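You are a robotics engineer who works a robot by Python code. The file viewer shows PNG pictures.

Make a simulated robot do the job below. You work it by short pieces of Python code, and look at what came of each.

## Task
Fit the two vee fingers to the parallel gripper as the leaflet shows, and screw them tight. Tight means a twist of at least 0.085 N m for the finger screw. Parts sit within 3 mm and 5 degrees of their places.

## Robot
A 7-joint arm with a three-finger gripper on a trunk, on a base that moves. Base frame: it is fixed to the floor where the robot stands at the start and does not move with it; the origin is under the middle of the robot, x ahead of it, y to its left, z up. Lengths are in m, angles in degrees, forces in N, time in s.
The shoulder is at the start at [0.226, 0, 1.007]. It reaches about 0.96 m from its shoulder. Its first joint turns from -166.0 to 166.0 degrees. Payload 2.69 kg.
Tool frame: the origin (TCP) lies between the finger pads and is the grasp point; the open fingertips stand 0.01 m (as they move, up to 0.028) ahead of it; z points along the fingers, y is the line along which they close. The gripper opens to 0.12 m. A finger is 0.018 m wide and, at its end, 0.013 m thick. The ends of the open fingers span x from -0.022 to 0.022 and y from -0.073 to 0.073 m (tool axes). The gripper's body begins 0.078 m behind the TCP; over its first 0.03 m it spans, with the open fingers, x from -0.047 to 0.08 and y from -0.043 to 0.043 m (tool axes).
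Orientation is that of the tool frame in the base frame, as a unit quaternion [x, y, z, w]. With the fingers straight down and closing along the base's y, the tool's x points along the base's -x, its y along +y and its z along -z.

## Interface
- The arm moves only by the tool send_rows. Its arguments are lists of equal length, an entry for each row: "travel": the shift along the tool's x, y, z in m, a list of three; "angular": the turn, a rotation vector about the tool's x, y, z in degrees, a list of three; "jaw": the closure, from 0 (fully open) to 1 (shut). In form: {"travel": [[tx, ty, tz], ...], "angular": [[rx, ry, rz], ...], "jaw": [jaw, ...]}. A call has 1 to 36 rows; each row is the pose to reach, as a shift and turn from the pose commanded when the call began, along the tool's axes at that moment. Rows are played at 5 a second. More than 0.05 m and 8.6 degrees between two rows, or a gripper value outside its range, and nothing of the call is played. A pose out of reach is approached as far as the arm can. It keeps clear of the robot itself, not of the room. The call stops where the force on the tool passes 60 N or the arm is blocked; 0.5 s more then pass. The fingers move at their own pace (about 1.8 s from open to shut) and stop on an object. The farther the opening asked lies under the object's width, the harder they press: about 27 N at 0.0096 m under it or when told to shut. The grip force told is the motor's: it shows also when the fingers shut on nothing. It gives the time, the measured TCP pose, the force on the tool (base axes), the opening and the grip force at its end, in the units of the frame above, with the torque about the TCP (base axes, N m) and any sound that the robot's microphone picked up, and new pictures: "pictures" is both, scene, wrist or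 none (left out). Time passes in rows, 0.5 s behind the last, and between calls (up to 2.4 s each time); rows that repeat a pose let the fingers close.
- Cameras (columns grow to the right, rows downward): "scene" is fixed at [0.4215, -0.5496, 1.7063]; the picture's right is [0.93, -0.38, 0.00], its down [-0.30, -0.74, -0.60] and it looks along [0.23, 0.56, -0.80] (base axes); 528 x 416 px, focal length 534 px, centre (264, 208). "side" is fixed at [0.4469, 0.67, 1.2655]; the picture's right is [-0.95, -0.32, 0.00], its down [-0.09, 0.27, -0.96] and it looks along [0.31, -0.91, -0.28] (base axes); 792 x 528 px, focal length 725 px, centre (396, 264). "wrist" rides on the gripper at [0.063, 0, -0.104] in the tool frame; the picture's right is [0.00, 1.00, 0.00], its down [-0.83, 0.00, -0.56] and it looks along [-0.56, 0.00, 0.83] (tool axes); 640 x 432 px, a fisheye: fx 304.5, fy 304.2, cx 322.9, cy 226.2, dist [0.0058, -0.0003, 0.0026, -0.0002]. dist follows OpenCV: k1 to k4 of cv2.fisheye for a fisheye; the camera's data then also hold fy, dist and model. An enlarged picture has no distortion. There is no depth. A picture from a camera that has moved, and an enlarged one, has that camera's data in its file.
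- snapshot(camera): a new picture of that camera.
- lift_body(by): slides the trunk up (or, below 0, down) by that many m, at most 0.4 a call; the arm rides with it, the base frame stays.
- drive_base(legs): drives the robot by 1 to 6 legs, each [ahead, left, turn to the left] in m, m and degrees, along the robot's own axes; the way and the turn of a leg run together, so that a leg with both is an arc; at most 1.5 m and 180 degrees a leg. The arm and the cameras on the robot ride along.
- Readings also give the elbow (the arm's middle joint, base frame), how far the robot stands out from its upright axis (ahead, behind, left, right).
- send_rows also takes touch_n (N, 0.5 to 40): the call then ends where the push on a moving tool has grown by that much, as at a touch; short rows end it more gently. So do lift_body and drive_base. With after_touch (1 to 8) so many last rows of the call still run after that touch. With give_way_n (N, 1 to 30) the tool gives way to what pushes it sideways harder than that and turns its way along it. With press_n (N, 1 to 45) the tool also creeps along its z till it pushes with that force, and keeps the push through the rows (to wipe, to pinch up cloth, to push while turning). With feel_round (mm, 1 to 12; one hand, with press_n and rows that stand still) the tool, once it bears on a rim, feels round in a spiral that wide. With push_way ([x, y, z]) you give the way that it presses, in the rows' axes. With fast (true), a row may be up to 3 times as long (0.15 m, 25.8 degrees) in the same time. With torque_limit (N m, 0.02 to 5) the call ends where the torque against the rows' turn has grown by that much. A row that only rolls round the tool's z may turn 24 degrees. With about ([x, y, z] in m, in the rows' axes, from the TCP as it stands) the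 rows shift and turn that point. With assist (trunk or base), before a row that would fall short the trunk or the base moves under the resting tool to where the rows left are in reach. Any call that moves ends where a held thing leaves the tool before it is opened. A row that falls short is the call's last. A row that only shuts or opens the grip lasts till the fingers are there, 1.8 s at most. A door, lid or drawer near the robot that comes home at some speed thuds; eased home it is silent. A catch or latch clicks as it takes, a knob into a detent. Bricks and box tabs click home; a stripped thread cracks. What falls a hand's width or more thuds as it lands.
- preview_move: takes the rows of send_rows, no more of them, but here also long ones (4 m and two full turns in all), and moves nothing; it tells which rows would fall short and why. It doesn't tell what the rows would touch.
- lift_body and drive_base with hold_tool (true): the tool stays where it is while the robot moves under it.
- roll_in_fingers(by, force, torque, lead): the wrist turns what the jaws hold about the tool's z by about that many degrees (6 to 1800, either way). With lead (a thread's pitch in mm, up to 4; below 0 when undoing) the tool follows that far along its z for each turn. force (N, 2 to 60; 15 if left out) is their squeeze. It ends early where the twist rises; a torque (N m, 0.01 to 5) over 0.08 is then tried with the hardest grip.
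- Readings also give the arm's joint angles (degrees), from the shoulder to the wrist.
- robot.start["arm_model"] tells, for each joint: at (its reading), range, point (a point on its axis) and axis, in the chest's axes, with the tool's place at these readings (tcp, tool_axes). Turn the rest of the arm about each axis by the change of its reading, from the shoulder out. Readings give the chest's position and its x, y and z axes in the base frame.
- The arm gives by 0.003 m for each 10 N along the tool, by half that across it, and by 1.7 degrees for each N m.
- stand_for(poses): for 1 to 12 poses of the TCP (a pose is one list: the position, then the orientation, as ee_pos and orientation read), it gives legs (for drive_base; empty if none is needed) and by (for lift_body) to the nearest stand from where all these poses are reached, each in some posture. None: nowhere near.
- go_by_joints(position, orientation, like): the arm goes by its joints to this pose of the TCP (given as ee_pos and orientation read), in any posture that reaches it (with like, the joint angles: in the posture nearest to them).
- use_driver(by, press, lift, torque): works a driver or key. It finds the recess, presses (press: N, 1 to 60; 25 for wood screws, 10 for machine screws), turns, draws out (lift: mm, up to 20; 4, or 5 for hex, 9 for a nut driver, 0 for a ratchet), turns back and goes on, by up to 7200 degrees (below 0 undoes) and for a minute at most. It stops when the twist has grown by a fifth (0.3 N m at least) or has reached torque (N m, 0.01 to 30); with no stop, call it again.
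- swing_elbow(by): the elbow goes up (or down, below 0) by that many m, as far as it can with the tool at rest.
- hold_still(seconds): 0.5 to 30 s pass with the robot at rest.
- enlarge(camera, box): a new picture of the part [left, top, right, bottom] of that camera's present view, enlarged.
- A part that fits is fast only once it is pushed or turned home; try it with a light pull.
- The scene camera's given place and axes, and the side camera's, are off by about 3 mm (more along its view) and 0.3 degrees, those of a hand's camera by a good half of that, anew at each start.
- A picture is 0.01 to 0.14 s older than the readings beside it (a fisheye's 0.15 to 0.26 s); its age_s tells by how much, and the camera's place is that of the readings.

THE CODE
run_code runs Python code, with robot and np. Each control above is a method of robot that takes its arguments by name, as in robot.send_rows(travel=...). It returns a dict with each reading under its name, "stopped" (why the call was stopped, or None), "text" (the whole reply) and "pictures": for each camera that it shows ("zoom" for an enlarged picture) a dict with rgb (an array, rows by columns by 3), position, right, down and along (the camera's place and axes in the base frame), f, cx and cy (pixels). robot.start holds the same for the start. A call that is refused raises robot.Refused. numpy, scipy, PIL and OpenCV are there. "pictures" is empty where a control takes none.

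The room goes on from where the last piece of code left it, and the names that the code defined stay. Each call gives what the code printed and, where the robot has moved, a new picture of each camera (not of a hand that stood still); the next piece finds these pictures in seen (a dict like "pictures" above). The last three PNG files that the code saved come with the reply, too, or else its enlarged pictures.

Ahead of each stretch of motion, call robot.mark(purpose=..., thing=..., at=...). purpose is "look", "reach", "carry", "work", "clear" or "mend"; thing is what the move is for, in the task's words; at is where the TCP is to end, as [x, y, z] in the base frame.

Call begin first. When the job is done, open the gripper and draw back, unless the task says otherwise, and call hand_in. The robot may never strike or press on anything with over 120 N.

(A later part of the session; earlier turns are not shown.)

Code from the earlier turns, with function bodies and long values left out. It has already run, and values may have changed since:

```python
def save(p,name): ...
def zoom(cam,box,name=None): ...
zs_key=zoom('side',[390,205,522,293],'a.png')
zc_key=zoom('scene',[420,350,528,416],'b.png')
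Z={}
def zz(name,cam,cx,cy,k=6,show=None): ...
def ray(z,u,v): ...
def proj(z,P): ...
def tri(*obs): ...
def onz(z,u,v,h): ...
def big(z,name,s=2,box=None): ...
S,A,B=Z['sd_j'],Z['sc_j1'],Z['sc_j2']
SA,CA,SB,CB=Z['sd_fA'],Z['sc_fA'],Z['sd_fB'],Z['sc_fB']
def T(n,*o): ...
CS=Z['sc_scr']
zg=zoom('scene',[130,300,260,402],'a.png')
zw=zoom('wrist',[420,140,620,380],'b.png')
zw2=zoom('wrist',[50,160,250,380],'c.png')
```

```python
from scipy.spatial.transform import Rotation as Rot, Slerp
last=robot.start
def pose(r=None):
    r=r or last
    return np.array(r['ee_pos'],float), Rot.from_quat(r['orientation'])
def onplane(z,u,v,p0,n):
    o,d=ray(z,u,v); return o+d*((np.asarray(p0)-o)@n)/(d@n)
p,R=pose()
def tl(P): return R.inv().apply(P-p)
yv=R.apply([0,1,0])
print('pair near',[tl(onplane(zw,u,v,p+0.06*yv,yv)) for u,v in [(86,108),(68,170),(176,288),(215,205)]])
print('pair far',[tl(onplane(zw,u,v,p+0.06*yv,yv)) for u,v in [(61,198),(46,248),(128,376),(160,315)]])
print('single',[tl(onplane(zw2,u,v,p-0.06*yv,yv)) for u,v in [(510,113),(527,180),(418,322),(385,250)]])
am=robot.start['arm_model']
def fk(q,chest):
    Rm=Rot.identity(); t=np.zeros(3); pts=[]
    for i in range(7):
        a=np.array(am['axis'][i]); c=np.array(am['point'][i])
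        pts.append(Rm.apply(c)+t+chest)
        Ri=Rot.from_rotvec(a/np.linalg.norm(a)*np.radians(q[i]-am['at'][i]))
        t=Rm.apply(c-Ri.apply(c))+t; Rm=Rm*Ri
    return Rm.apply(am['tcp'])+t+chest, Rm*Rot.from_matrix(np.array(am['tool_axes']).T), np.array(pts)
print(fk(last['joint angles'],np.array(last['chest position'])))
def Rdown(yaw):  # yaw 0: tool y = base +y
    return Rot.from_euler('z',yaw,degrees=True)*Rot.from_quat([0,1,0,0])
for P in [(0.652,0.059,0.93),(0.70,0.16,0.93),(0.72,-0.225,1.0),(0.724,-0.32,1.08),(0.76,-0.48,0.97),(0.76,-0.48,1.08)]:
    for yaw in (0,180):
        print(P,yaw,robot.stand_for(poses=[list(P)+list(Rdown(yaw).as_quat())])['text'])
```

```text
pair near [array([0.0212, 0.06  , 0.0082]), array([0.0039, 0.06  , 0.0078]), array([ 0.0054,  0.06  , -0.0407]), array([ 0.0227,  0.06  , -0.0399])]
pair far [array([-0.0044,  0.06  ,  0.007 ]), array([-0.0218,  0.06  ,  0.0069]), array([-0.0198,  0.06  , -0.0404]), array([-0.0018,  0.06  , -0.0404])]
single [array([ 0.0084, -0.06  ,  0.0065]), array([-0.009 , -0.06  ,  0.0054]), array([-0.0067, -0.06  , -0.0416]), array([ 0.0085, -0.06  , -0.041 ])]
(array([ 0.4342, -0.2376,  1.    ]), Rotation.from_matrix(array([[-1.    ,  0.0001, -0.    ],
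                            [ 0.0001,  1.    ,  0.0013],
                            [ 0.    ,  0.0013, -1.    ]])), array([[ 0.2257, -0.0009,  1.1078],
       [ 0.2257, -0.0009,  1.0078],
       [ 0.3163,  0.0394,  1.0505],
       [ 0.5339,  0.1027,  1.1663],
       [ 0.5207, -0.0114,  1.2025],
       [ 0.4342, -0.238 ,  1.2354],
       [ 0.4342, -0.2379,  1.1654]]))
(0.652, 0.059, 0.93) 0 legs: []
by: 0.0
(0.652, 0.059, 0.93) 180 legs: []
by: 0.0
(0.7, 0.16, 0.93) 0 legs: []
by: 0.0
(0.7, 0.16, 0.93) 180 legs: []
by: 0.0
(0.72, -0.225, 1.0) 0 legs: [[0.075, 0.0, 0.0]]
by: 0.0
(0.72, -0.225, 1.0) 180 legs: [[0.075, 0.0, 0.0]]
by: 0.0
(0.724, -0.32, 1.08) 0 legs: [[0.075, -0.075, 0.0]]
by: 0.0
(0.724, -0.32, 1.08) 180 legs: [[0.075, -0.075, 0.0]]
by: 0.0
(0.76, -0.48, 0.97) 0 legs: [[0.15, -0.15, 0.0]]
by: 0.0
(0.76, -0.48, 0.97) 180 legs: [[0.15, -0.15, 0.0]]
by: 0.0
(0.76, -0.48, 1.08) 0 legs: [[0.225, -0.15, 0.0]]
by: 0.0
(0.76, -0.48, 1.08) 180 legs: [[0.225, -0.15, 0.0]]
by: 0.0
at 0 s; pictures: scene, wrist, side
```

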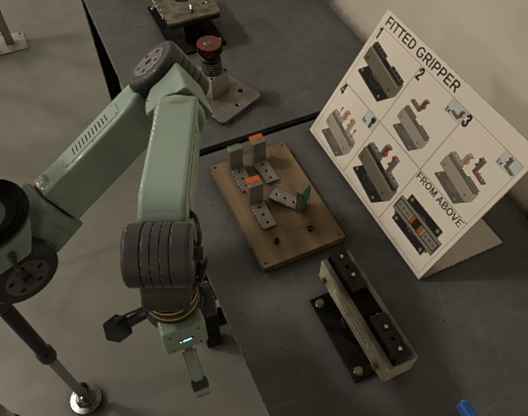

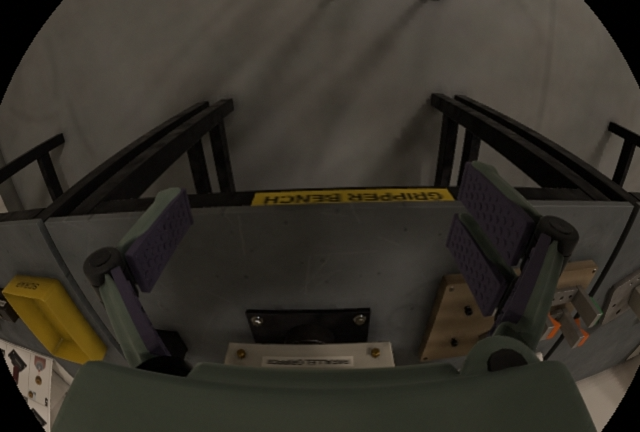

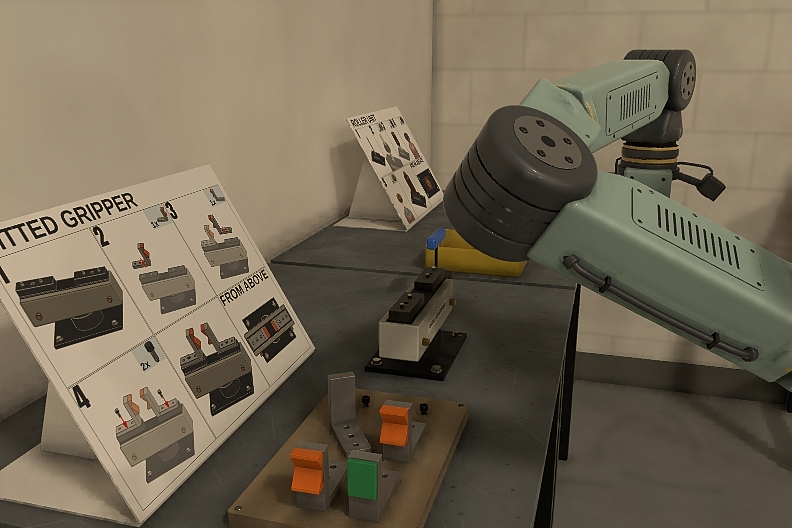

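```python
sc=seen['scene']; sd=seen['side']
print('edge scene',[onz(sc,u,v,0.853) for u,v in [(215,300),(267,412),(120,85)]])
print('edge side',[onz(sd,u,v,0.853) for u,v in [(576,287),(537,520)]])
def PQ(P,yaw): return list(P)+list(Rdown(yaw).as_quat())
base=[PQ((0.652,0.059,0.91),0),PQ((0.70,0.16,0.91),180),PQ((0.70,0.16,1.02),180),PQ((0.72,-0.225,1.05),180),PQ((0.724,-0.28,1.05),180),PQ((0.654,-0.048,0.89),0)]
print(robot.stand_for(poses=base)['text'])
print(robot.stand_for(poses=base+[PQ((0.76,-0.48,0.96),90),PQ((0.76,-0.48,1.06),90),PQ((0.724,-0.32,1.10),90),PQ((0.72,-0.18,1.10),90)])['text'])
from scipy.optimize import least_squares
lo=np.array(am['range'])[:,0]; hi=np.array(am['range'])[:,1]
def ik(P,Rt,chest,q0,w=0.002):
    def f(q):
        p,R,_=fk(q,chest)
        return np.r_[(p-P)*100,(R*Rt.inv()).as_rotvec()*30,w*((q-(lo+hi)/2)/((hi-lo)/2))**5*10]
    s=least_squares(f,np.clip(q0,lo+.1,hi-.1),bounds=(lo,hi))
    return s.x,np.linalg.norm(s.fun[:6])
q0=np.array(last['joint angles'])
for dx,dy in [(0.12,-0.1),(0.15,-0.15),(0.19,-0.17)]:
    ch=np.array(last['chest position'])+[dx,dy,0.02]
    print(dx,dy)
    for P,yaw in [((0.652,0.059,0.91),0),((0.70,0.16,1.02),0),((0.72,-0.225,1.05),0),((0.724,-0.32,1.1),0),((0.76,-0.48,1.06),0)]:
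        q,e=ik(np.array(P),Rdown(yaw),ch,q0); print('  ',P,q.round(0),round(e,3),fk(q,ch)[2][3])
```

```text
edge scene [array([ 0.5084, -0.1087,  0.853 ]), array([ 0.5198, -0.3223,  0.853 ]), array([0.4851, 0.5271, 0.853 ])]
edge side [array([ 0.5366, -0.6298,  0.853 ]), array([0.5067, 0.0855, 0.853 ])]
legs: [[0.075, 0.0, 0.0]]
by: 0.0
legs: [[0.15, -0.15, 0.0]]
by: 0.0
0.12 -0.1
   (0.652, 0.059, 0.91) [-95. 102.  75. 131.  71.  94. 142.] 0.0 [0.3475 0.2511 1.1109]
   (0.7, 0.16, 1.02) [-93. 108.  69. 105.  66. 104. 162.] 0.0 [0.3622 0.2382 1.1525]
   (0.72, -0.225, 1.05) [-44. 113.  64. 110.  59. 104. 105.] 0.0 [0.6042 0.1011 1.1802]
   (0.724, -0.32, 1.1) [-26. 117.  65.  96.  59. 109.  99.] 0.0 [0.6442 0.0064 1.2016]
   (0.76, -0.48, 1.06) [  2. 114.  80.  73.  69. 106. 100.] 0.0 [ 0.6693 -0.1487  1.1822]
0.15 -0.15
   (0.652, 0.059, 0.91) [-104.  101.   74.  130.   72.   95.  152.] 0.0 [0.3208 0.1983 1.1044]
   (0.7, 0.16, 1.02) [-99. 107.  69. 103.  68. 106. 170.] 0.0 [0.3566 0.1904 1.146 ]
   (0.72, -0.225, 1.05) [-54. 112.  60. 117.  56. 104. 107.] 0.0 [0.5911 0.0963 1.1806]
   (0.724, -0.32, 1.1) [-36. 116.  60. 105.  55. 108.  98.] 0.0 [0.6499 0.008  1.2022]
   (0.76, -0.48, 1.06) [ -8. 114.  74.  87.  66. 106.  94.] 0.0 [ 0.7021 -0.141   1.1833]
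0.19 -0.17
   (0.652, 0.059, 0.91) [-113.  100.   73.  133.   71.   96.  157.] 0.0 [0.3104 0.168  1.0978]
   (0.7, 0.16, 1.02) [-104.  103.   65.  105.   70.  109.  172.] 0.0 [0.3634 0.1739 1.1238]
   (0.72, -0.225, 1.05) [-61. 112.  55. 124.  52. 103. 106.] 0.0 [0.6002 0.0999 1.181 ]
   (0.724, -0.32, 1.1) [-41. 116.  55. 112.  51. 108.  94.] 0.0 [0.6737 0.0127 1.2027]
   (0.76, -0.48, 1.06) [-12. 114.  70.  96.  63. 105.  88.] 0.0 [ 0.7401 -0.1365  1.184 ]
at 0 s; pictures: scene, wrist, side
```

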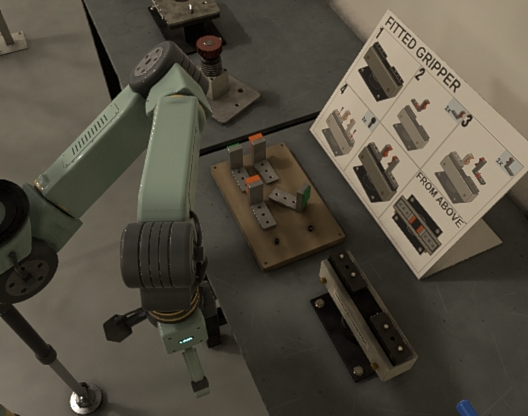

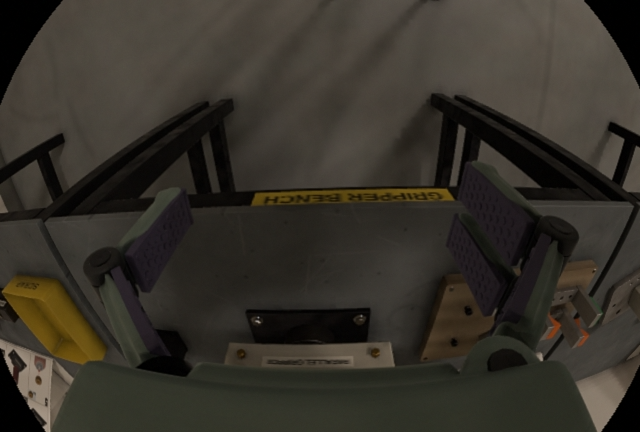

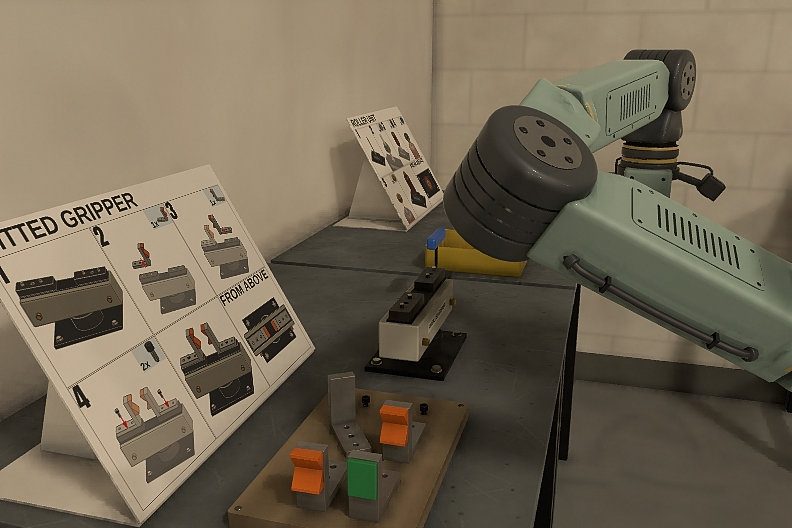

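```python
T('leaf bottom -y',(sc,420,281),(sd,314,351))
T('leaf bottom +y',(sc,311,128),(sd,139,526))
T('leaf top -y',(sc,528,166),(sd,212,165))
def show(r):
    global last
    last=r
    p,R=pose(r)
    e=(R*Rot.from_quat([0,1,0,0]).inv()).as_euler('zyx',degrees=True)
    print(r['text'].split('\n')[0] if r['stopped'] else '', 'stopped:',r['stopped'],'| t',r['time_s'],'p',p,'yaw,tilt',e.round(2),'F',r['ft_force'],'M',r['moment'],'open',r['opening'],'grip',r['grip_force'],'q',r['joint angles'])
    return r
robot.mark(purpose='reach',thing='vee finger',at=[0.584,-0.387,1.0])
r=show(robot.drive_base(legs=[[0.15,-0.15,0]]))
print(r['text'])
```

```text
leaf bottom -y [ 0.8678 -0.2126  0.8503] [0.68, 0.68]
leaf bottom +y [0.8468 0.2124 0.8567] [2.16, 2.16]
leaf top -y [ 1.0012 -0.2011  1.108 ] [9.79, 9.79]
 stopped: None | t 1.9 p [ 0.5847 -0.3875  0.9992] yaw,tilt [ 0.  0. -0.] F [-0.5, 0.1, 0.0] M [0.02, -0.04, 0.03] open 0.1201 grip 0.1 q [-24.0, 113.3, 60.3, 126.0, 53.6, 97.8, 69.1]
time_s: 1.9
ee_pos: [0.5847, -0.3875, 0.9992]
orientation: [0.0, 1.0, 0.0, 0.0]
ft_force: [-0.5, 0.1, 0.0]
moment: [0.02, -0.04, 0.03]
opening: 0.1201
grip_force: 0.1
joint angles: [-24.0, 113.3, 60.3, 126.0, 53.6, 97.8, 69.1]
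elbow: [0.686, -0.045, 1.1641]
trunk travel left (down, up): [-0.584, 0.029]
robot x, y, heading: [0.1513, -0.1509, 0.2]
stands out: [0.61, 0.306, 0.306, 0.319]
chest position: [0.2772, -0.1518, 1.0075]
chest axes: [[1.0, 0.0001, 0.0004], [-0.0001, 1.0, -0.0002], [-0.0004, 0.0002, 1.0]]
at 2 s; pictures: scene, wrist, side
```

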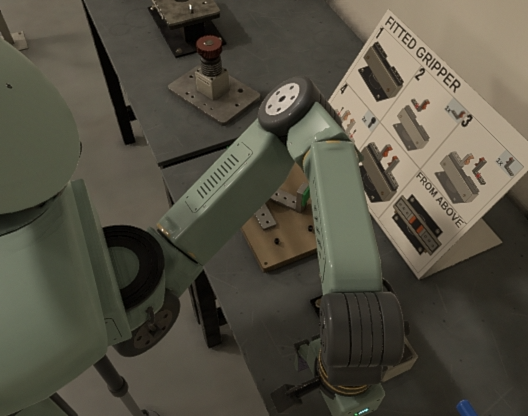

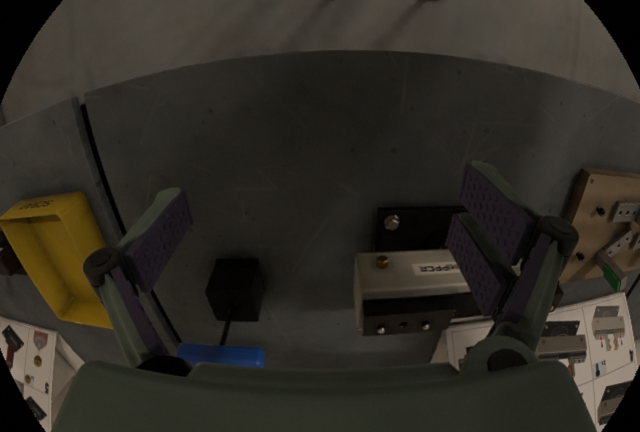

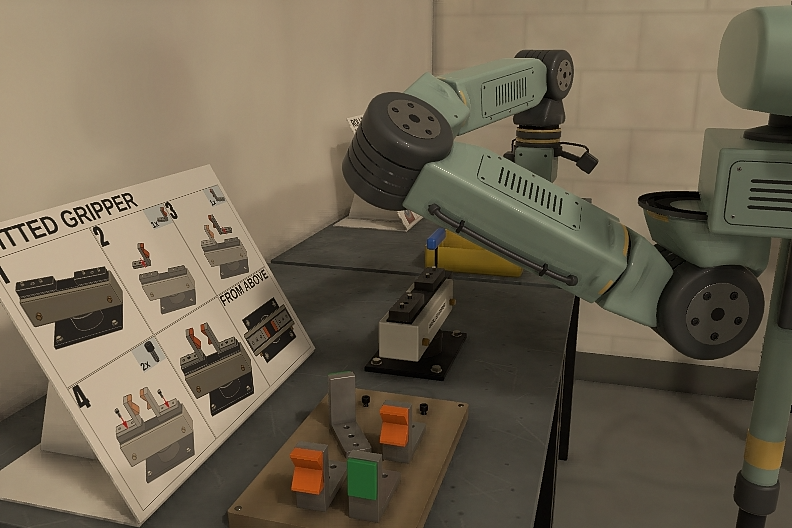

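```python
Z['w1_key']=zoom('wrist',[170,245,300,375],'a.png')
Z['w1_j2']=zoom('wrist',[355,275,455,345],'b.png')
Z['w1_scr']=zoom('wrist',[560,170,640,290],'c.png')
for k in ('w1_key','w1_j2','w1_scr'): print({a:v for a,v in Z[k].items() if a!='rgb'})
```

```text
{'position': array([ 0.5224, -0.3882,  1.1044]), 'right': array([-0.0056,  1.    , -0.0011]), 'down': array([0.8315, 0.0052, 0.5555]), 'along': array([ 0.5555,  0.0021, -0.8316]), 'f': 1216.1, 'cx': 731.6, 'cy': -74.3, 'age_s': 0.203}
{'position': array([ 0.5224, -0.3882,  1.1044]), 'right': array([-0.0056,  1.    , -0.0011]), 'down': array([0.8315, 0.0052, 0.5555]), 'along': array([ 0.5555,  0.0021, -0.8316]), 'f': 1671.5, 'cx': -178.6, 'cy': -183.9, 'age_s': 0.203}
{'position': array([ 0.5224, -0.3882,  1.1044]), 'right': array([-0.0056,  1.    , -0.0011]), 'down': array([0.8315, 0.0052, 0.5555]), 'along': array([ 0.5555,  0.0021, -0.8316]), 'f': 867.1, 'cx': -850.5, 'cy': 301.0, 'age_s': 0.203}
at 2 s; pictures: a.png, b.png, c.png
```

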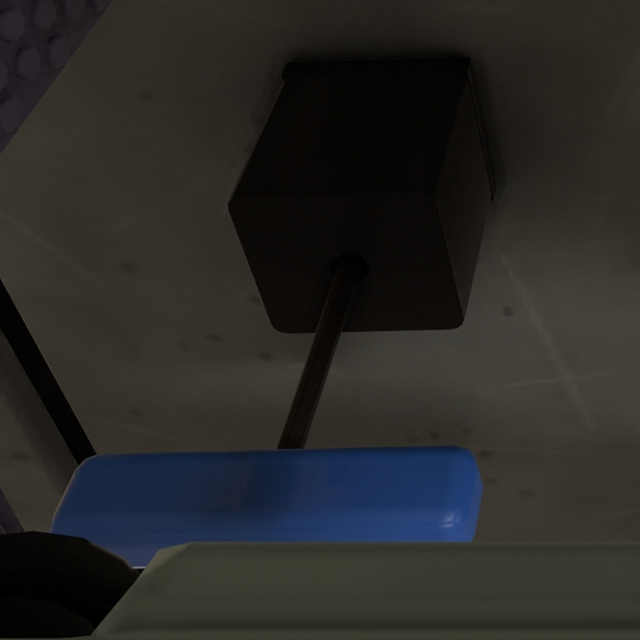

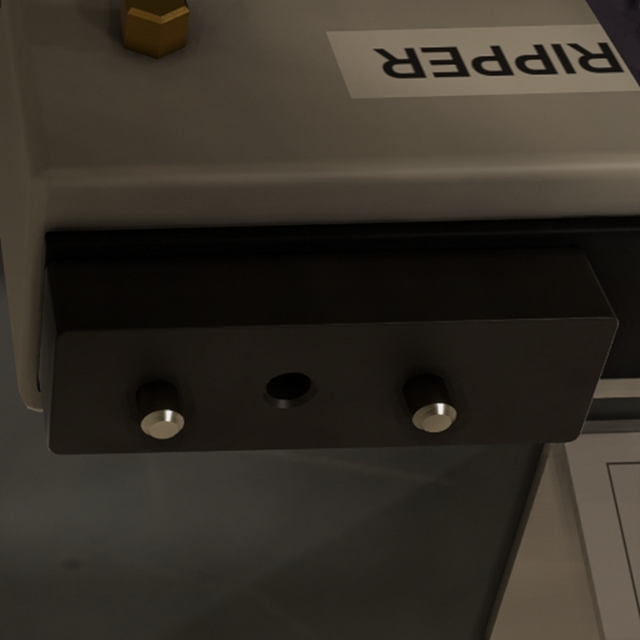

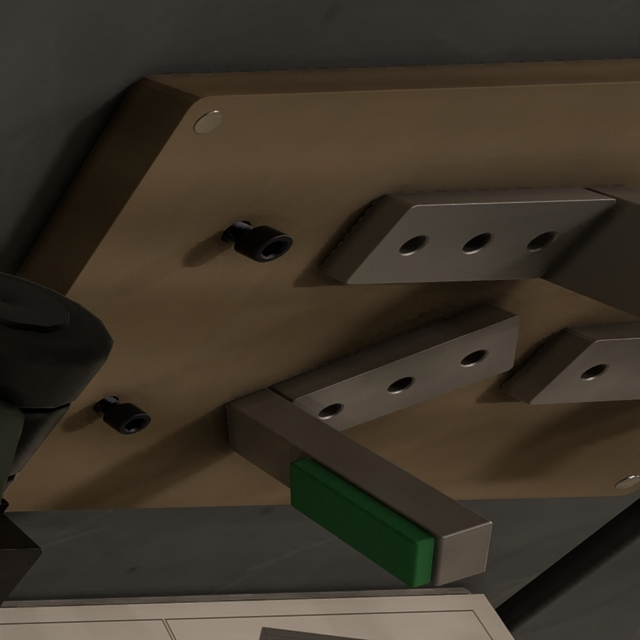

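```python
W=Z['w1_j2']
print('wrist on z',onz(W,163,425,0.955),onz(W,435,420,0.9552),onz(W,290,390,0.9496))
from scipy.interpolate import CubicSpline, PchipInterpolator
JAW=[0.0]
def jw(o): return float(np.clip(1-o/0.12,0,1))
def yaw_of(R): return (R*Rot.from_quat([0,1,0,0]).inv()).as_euler('zyx',degrees=True)[0]
def rows_from(Ps,Rs,Js):
    p0,R0=pose()
    tr=[R0.inv().apply(P-p0).tolist() for P in Ps]
    an=[np.degrees((R0.inv()*Rr).as_rotvec()).tolist() for Rr in Rs]
    return dict(travel=tr,angular=an,jaw=[float(j) for j in Js])
def ease(t,k=0.75): return k*(3*t**2-2*t**3)+(1-k)*t
def plan(pts,dyaw=0.0,opening=None,n=None,vmax=0.04,turn=(0,1),jspan=(0,1),Rend=None):
    """smooth path through pts (base frame), yaw change dyaw, tool brought to straight down"""
    p0,R0=pose(); y0=yaw_of(R0)
    P=np.array([p0]+[np.array(x,float) for x in pts])
    s=np.r_[0,np.cumsum(np.linalg.norm(np.diff(P,axis=0),axis=1)+1e-9)]; s/=s[-1]
    sp=PchipInterpolator(s,P)
    u=np.linspace(0,1,400); L=np.r_[0,np.cumsum(np.linalg.norm(np.diff(sp(u),axis=0),axis=1)+1e-12)]
    if n is None: n=int(max(2,np.ceil(L[-1]*1.375/vmax),np.ceil(abs(dyaw)*1.2/8.2/(turn[1]-turn[0]))))
    t=np.arange(1,n+1)/n
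    Ps=sp(np.interp(ease(t)*L[-1],L,u))
    ty=ease(np.clip((t-turn[0])/(turn[1]-turn[0]),0,1),0.35)
    tilt0=(Rdown(y0).inv()*R0).as_rotvec()
    tilt1=np.zeros(3) if Rend is None else np.radians(Rend)
    Rs=[Rdown(y0+dyaw*a)*Rot.from_rotvec(tilt0*(1-b)+tilt1*b) for a,b in zip(ty,t)]
    j1=JAW[0] if opening is None else jw(opening)
    Js=JAW[0]+(j1-JAW[0])*np.clip((t-jspan[0])/(jspan[1]-jspan[0]),0,1)
    return rows_from(Ps,Rs,Js)
def send(rows,**k):
    r=robot.send_rows(**rows,**k); JAW[0]=rows['jaw'][-1]; return show(r)
rows=plan([(0.635,-0.10,1.005),(0.651,0.0587,0.987)],dyaw=2.5,opening=0.046)
print(len(rows['jaw']),robot.preview_move(**rows)['text'])
```

```text
wrist on z [ 0.7259 -0.3387  0.955 ] [ 0.7242 -0.3005  0.9552] [ 0.7251 -0.3196  0.9496]
16 every row is in reach
at 2 s; pictures: scene, wrist, side
```

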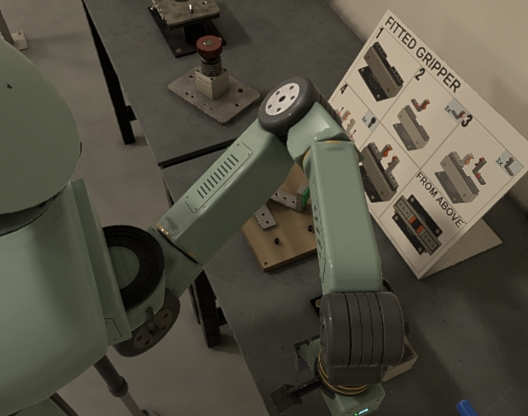

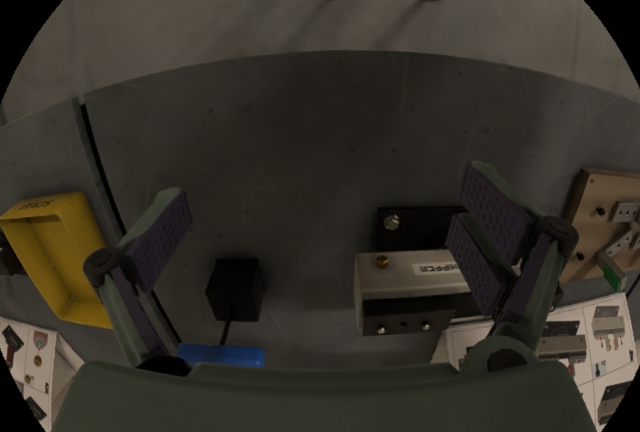

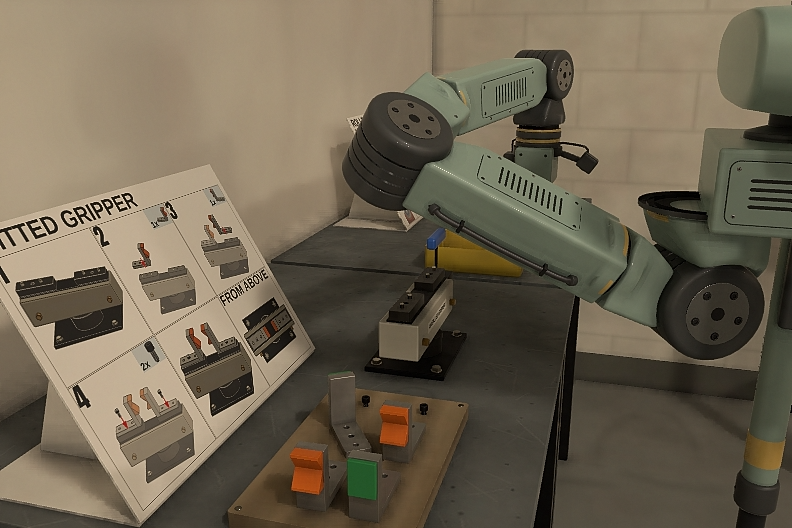

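```python
robot.mark(purpose='reach',thing='first vee finger',at=[0.651,0.0587,0.917])
send(rows)
Z['w2']=zoom('wrist',[220,80,420,280],'a.png'); big(Z['w2'],'a.png',1.6)
zz('sd2','side',396,380,k=4,show='b.png')
zz('sc2','scene',255,175,k=4,show='c.png'); big(Z['sc2'],'c.png',2)
```

```text
stopped: None | t 5.6 p [0.6534 0.0587 0.9869] yaw,tilt [ 2.52 -0.12 -0.11] F [0.7, -0.9, 0.9] M [0.02, 0.02, 0.0] open 0.0464 grip 0.1 q [-101.9, 103.5, 60.7, 122.7, 61.8, 105.7, 149.0]
at 6 s; pictures: scene, wrist, side, a.png, b.png, c.png
```

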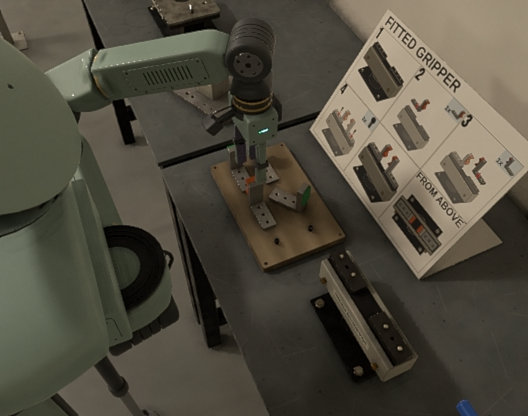

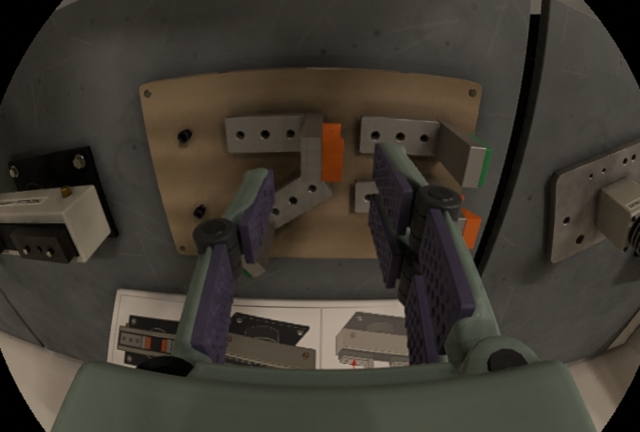

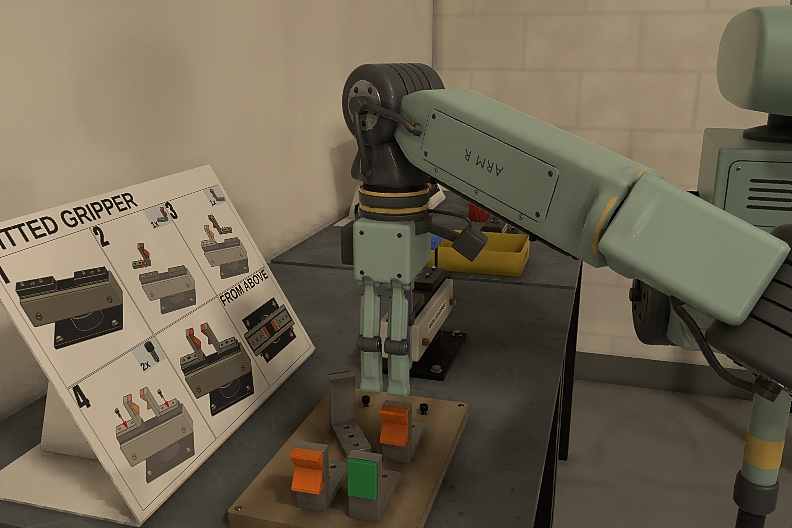

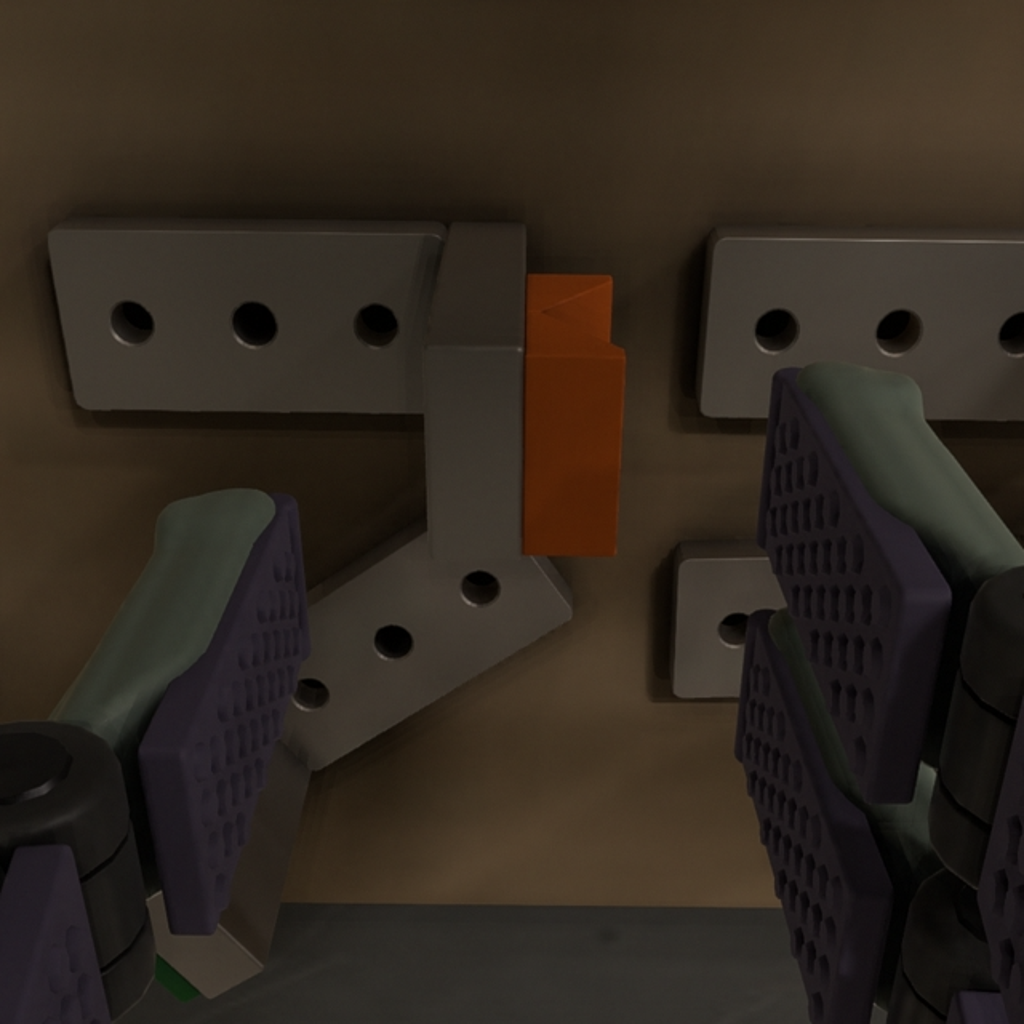

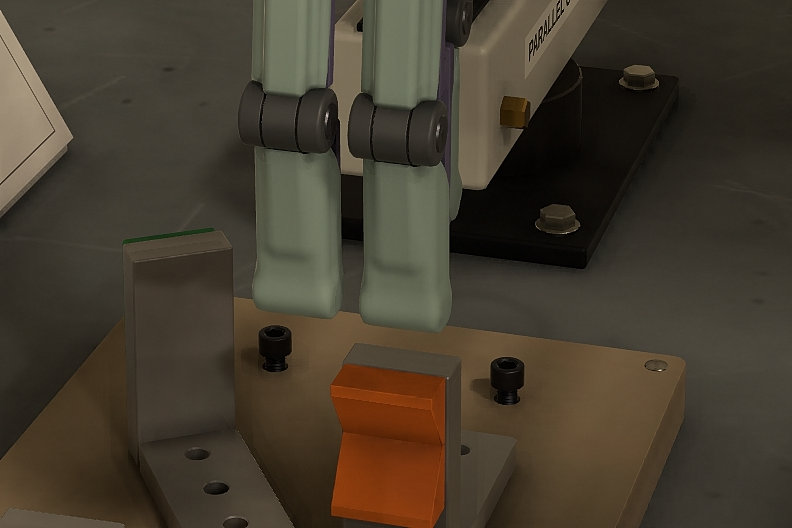

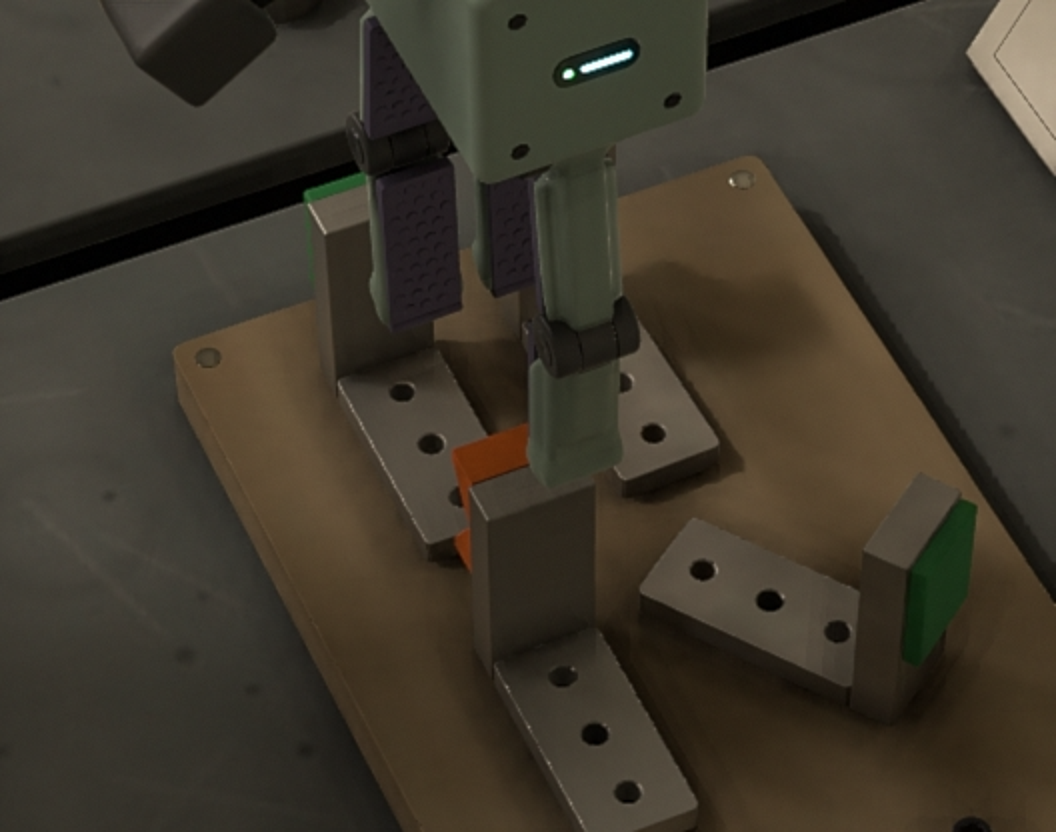

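```python
W=Z['w2']; p,R=pose(); k=1.6
def tl(P):
    p,R=pose(); return R.inv().apply(np.asarray(P)-p)
print('cam in tool',tl(W['position']),R.inv().apply(W['right']),R.inv().apply(W['along']))
hs=[onz(W,u/k,v/k,0.877) for u,v in [(132,322.5),(254.5,324),(376,325.5)]]
print('holes',hs,np.linalg.norm(hs[0]-hs[2]),np.degrees(np.arctan2(hs[0][0]-hs[2][0],hs[2][1]-hs[0][1])))
print('tool',[tl(h) for h in hs])
tp=[onz(W,u/k,v/k,0.9308) for u,v in [(425,347),(523,348),(625,349),(617,555),(523,555),(430,563)]]
print('top',np.array(tp)); print(np.array([tl(h) for h in tp]))
yv=R.apply([0,1,0]); h=0.0232
print('pair near',[tl(onplane(W,u/k,v/k,p+h*yv,yv)) for u,v in [(775,372),(757,540),(865,800),(905,595)]])
print('pair far',[tl(onplane(W,u/k,v/k,p+h*yv,yv)) for u,v in [(749,614),(735,752)]])
print('single',[tl(onplane(W,u/k,v/k,p-h*yv,yv)) for u,v in [(298,499),(311,650),(213,932),(168,750)]])
# pad tips by two fixed cameras
print(proj(Z['sc2'],p+R.apply([[0.022,h,0.027],[0.004,h,0.027],[-0.004,h,0.027]]))*2)
print(proj(Z['sd2'],p+R.apply([[0.022,h+.013,0.027],[0.004,h+.013,0.027],[-0.004,h+.013,0.027],[-0.022,h+.013,0.027]])))
```

```text
cam in tool [ 0.0654 -0.0003 -0.1045] [ 0.0056  1.     -0.0003] [-0.5565  0.0034  0.8309]
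holes [array([ 0.654 , -0.0025,  0.877 ]), array([0.6533, 0.0163, 0.877 ]), array([0.6526, 0.0351, 0.877 ])] 0.03760504241445252 2.1720308233491106
tool [array([ 0.0023, -0.061 ,  0.11  ]), array([ 0.0022, -0.0421,  0.11  ]), array([ 0.0021, -0.0234,  0.1099])]
top [[0.6386 0.0459 0.9308]
 [0.6381 0.0573 0.9308]
 [0.6376 0.0692 0.9308]
 [0.6639 0.0706 0.9308]
 [0.6645 0.0586 0.9308]
 [0.6663 0.0468 0.9308]]
[[ 0.0155 -0.012   0.0561]
 [ 0.0154 -0.0006  0.0561]
 [ 0.0154  0.0113  0.056 ]
 [-0.0109  0.0115  0.0561]
 [-0.011  -0.0005  0.0561]
 [-0.0122 -0.0124  0.0561]]
pair near [array([0.0233, 0.0232, 0.0238]), array([0.0061, 0.0232, 0.0239]), array([ 0.0102,  0.0232, -0.0271]), array([ 0.0264,  0.0232, -0.028 ])]
pair far [array([-0.0023,  0.0232,  0.0239]), array([-0.0194,  0.0232,  0.0235])]
single [array([ 0.0093, -0.0232,  0.0261]), array([-0.0078, -0.0232,  0.0255]), array([-0.0023, -0.0232, -0.0268]), array([ 0.0162, -0.0232, -0.0303])]
[[402.6265 345.2486]
 [473.2688 320.9399]
 [504.4601 310.2066]]
[[439.8043 339.1562]
 [364.6673 329.135 ]
 [331.6148 324.7267]
 [258.0024 314.9089]]
at 6 s; pictures: none, as the robot has not moved
```

```python
CAMOFF=np.array([0.063,0,-0.104])
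p,R=pose()
CAMR=R.inv()*Rot.from_matrix(np.array([W['right'],W['down'],W['along']]).T)
def campose():
    w=robot.snapshot(camera='wrist')['pictures']['wrist']
    Rt=Rot.from_matrix(np.array([w['right'],w['down'],w['along']]).T)*CAMR.inv()
    return np.array(w['position'])-Rt.apply(CAMOFF),Rt
print(campose()[0], fk(last['joint angles'],np.array(last['chest position']))[0])
def rel(dpts,js,dy=None):
    n=len(js)
    return dict(travel=[list(map(float,d)) for d in dpts],angular=[[0,0,0 if dy is None else float(dy[i])] for i in range(n)],jaw=[float(j) for j in js])
D=0.0705
t=ease(np.arange(1,7)/6)
j0=JAW[0]
rows=rel([[0,0,D*a] for a in t]+[[0,0,D]]*2,[j0,j0,j0,j0,jw(0.041),jw(0.036),jw(0.011),jw(0.011)])
send(rows)
Z['w3']=zoom('wrist',[190,100,410,320],'a.png'); big(Z['w3'],'a.png',1.6)
zz('sd3','side',396,420,k=4,show='b.png')
print(campose()[0])
```

```text
[0.6511 0.0583 0.9874] [0.6523 0.0593 0.987 ]
 stopped: None | t 8.0 p [0.652  0.0579 0.9178] yaw,tilt [ 2.64 -0.   -0.11] F [0.3, -0.3, 0.3] M [0.04, 0.0, 0.01] open 0.0239 grip 26.8 q [-104.2, 101.9, 70.4, 128.9, 68.3, 97.4, 149.4]
[0.6518 0.0565 0.9172]
at 8 s; pictures: scene, wrist, side, a.png, b.png
```

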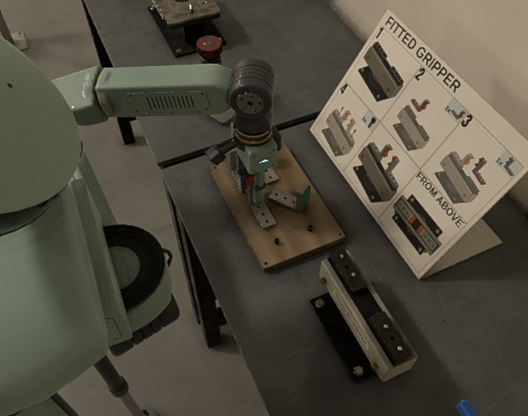

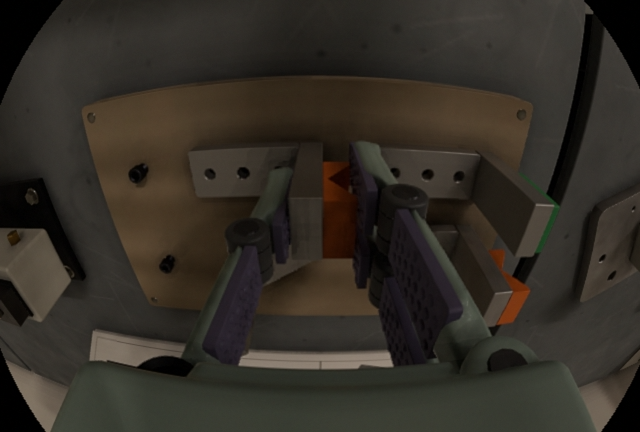

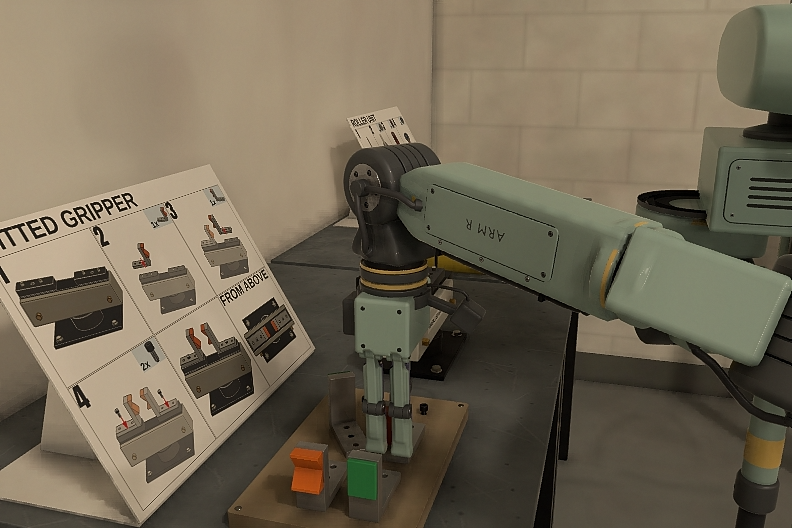

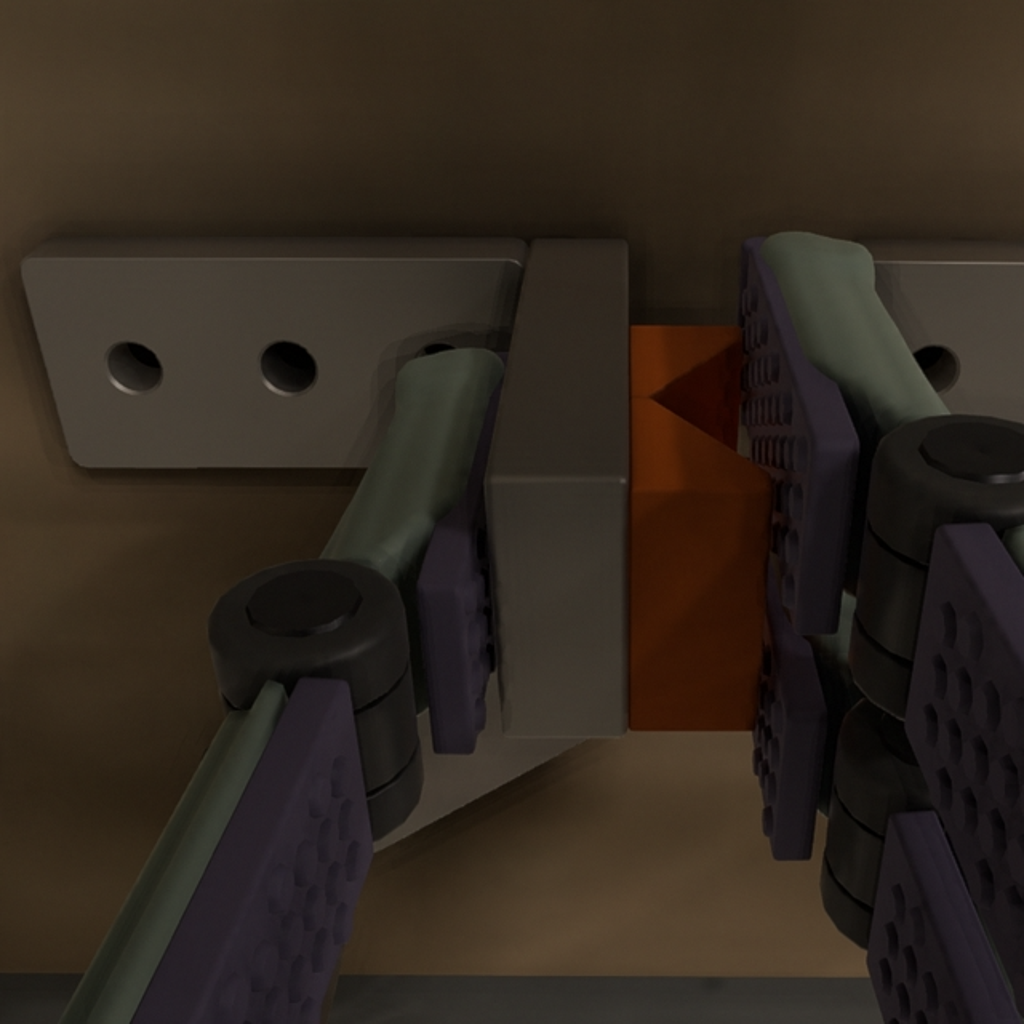

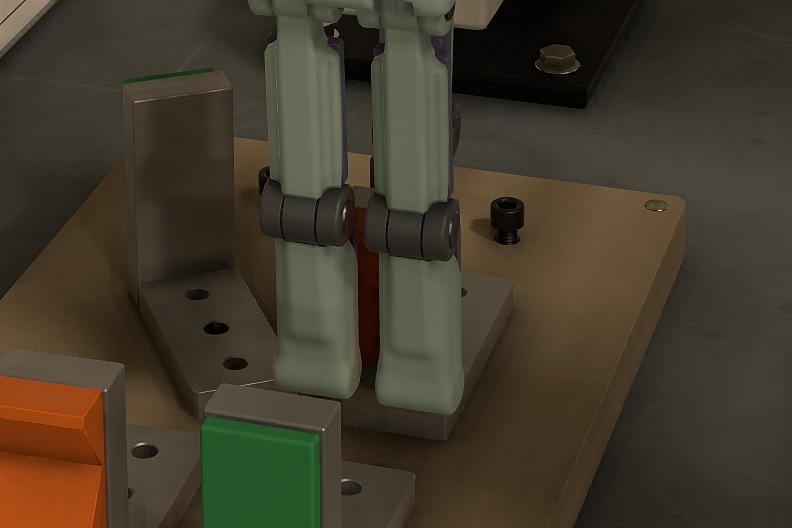

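```python
W=Z['w3']; k=1.6
def intool(z):
    """camera dict re-expressed in the tool frame (fixed mount)"""
    M=CAMR.as_matrix(); d=dict(z); d.update(position=CAMOFF,right=M[:,0],down=M[:,1],along=M[:,2]); return d
Wt=intool(W)
for h in (0.039,0.040,0.041):
    a,b=onz(Wt,134.5/k,367/k,h),onz(Wt,289/k,367/k,h); print(h,a,b,np.linalg.norm(a-b))
H1=np.array([0.7197,-0.1831,0.950]); H2=np.array([0.7248,-0.3199,0.950]); YJ=2.2
tgt=H1-Rdown(180+YJ).apply([0,-0.042,0]); tgt[2]=1.058
p,R=pose()
rows=plan([p+[0,0,0.045],p+[0.004,-0.012,0.10],(0.70,-0.12,1.06),tgt],dyaw=180+YJ-2.55,n=32,turn=(0.2,1.0))
print(tgt,robot.preview_move(**rows)['text'])
print(np.array(rows['travel'])[:12],np.array(rows['angular'])[:12,2])
```

```text
0.039 [ 0.0003 -0.0598  0.039 ] [ 0.0004 -0.0409  0.039 ] 0.018833449795016874
0.04 [-0.0002 -0.0602  0.04  ] [-0.0001 -0.0412  0.04  ] 0.018965152241135874
0.041 [-0.0006 -0.0606  0.041 ] [-0.0005 -0.0415  0.041 ] 0.019096854687254864
[ 0.7213 -0.2251  1.058 ] every row is in reach
[[ 0.     -0.     -0.0039]
 [ 0.     -0.     -0.0094]
 [ 0.     -0.     -0.0163]
 [ 0.     -0.     -0.0247]
 [ 0.     -0.0001 -0.0344]
 [ 0.     -0.0001 -0.0452]
 [-0.0002 -0.0008 -0.057 ]
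 [-0.0007 -0.0026 -0.0697]
 [-0.0016 -0.0056 -0.0831]
 [-0.0029 -0.0104 -0.0967]
 [-0.0055 -0.0204 -0.1075]
 [-0.0087 -0.0337 -0.115 ]] [  0.       0.       0.       0.       0.       0.      -2.8389  -8.0044 -13.6737 -19.8017 -26.3434 -33.254 ]
at 8 s; pictures: scene, wrist, side
```

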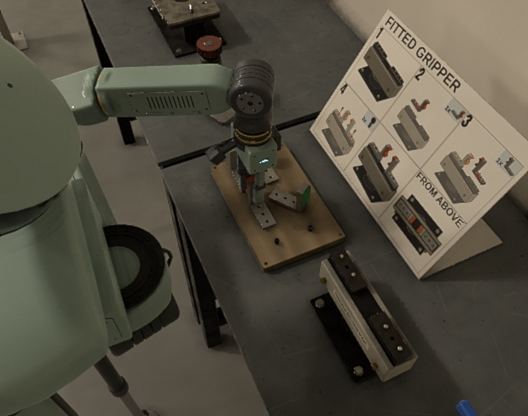

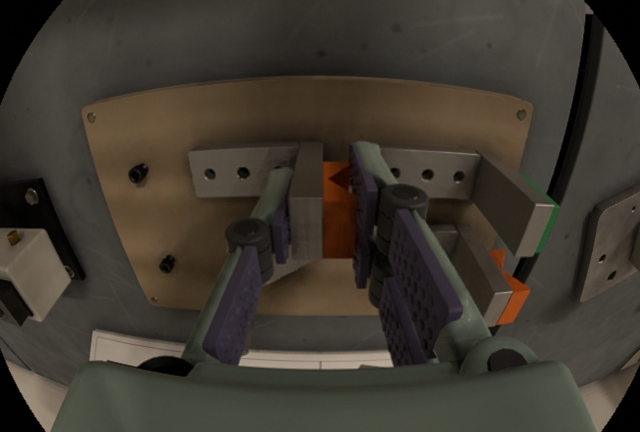

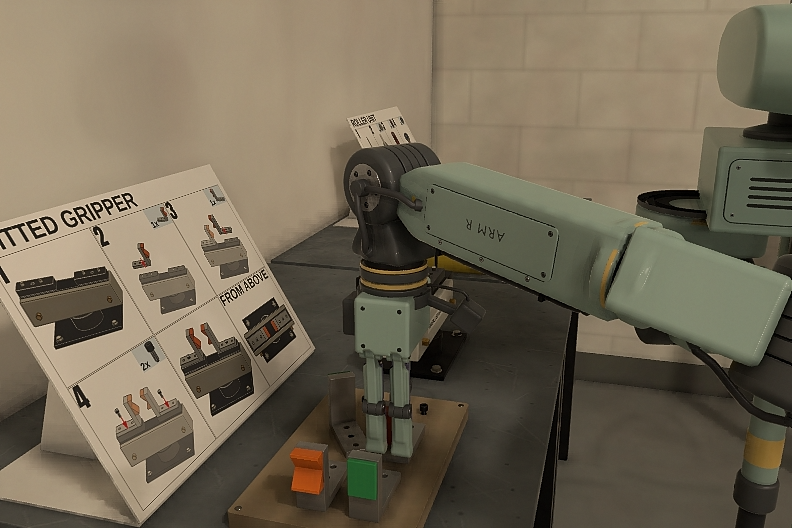

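```python
robot.mark(purpose='carry',thing='first vee finger',at=[0.7213,-0.2251,0.998])
send(rows)
print(campose()[0], fk(last['joint angles'],np.array(last['chest position']))[0])
Z['w4']=zoom('wrist',[170,70,330,230],'a.png'); big(Z['w4'],'a.png',1.6)
zz('sd4','side',405,270,k=5,show='b.png')
zz('sc4','scene',360,255,k=5,show='c.png'); big(Z['sc4'],'c.png',2)
```

```text
stopped: None | t 14.9 p [ 0.722  -0.2251  1.0555] yaw,tilt [-177.94   -0.11    0.  ] F [0.0, 0.3, -1.5] M [-0.07, 0.0, 0.03] open 0.0239 grip 27.3 q [-56.0, 117.6, 59.5, 113.7, 51.7, 103.0, -72.1]
[ 0.7215 -0.2265  1.0561] [ 0.7216 -0.2264  1.056 ]
at 15 s; pictures: scene, wrist, side, a.png, b.png, c.png
```

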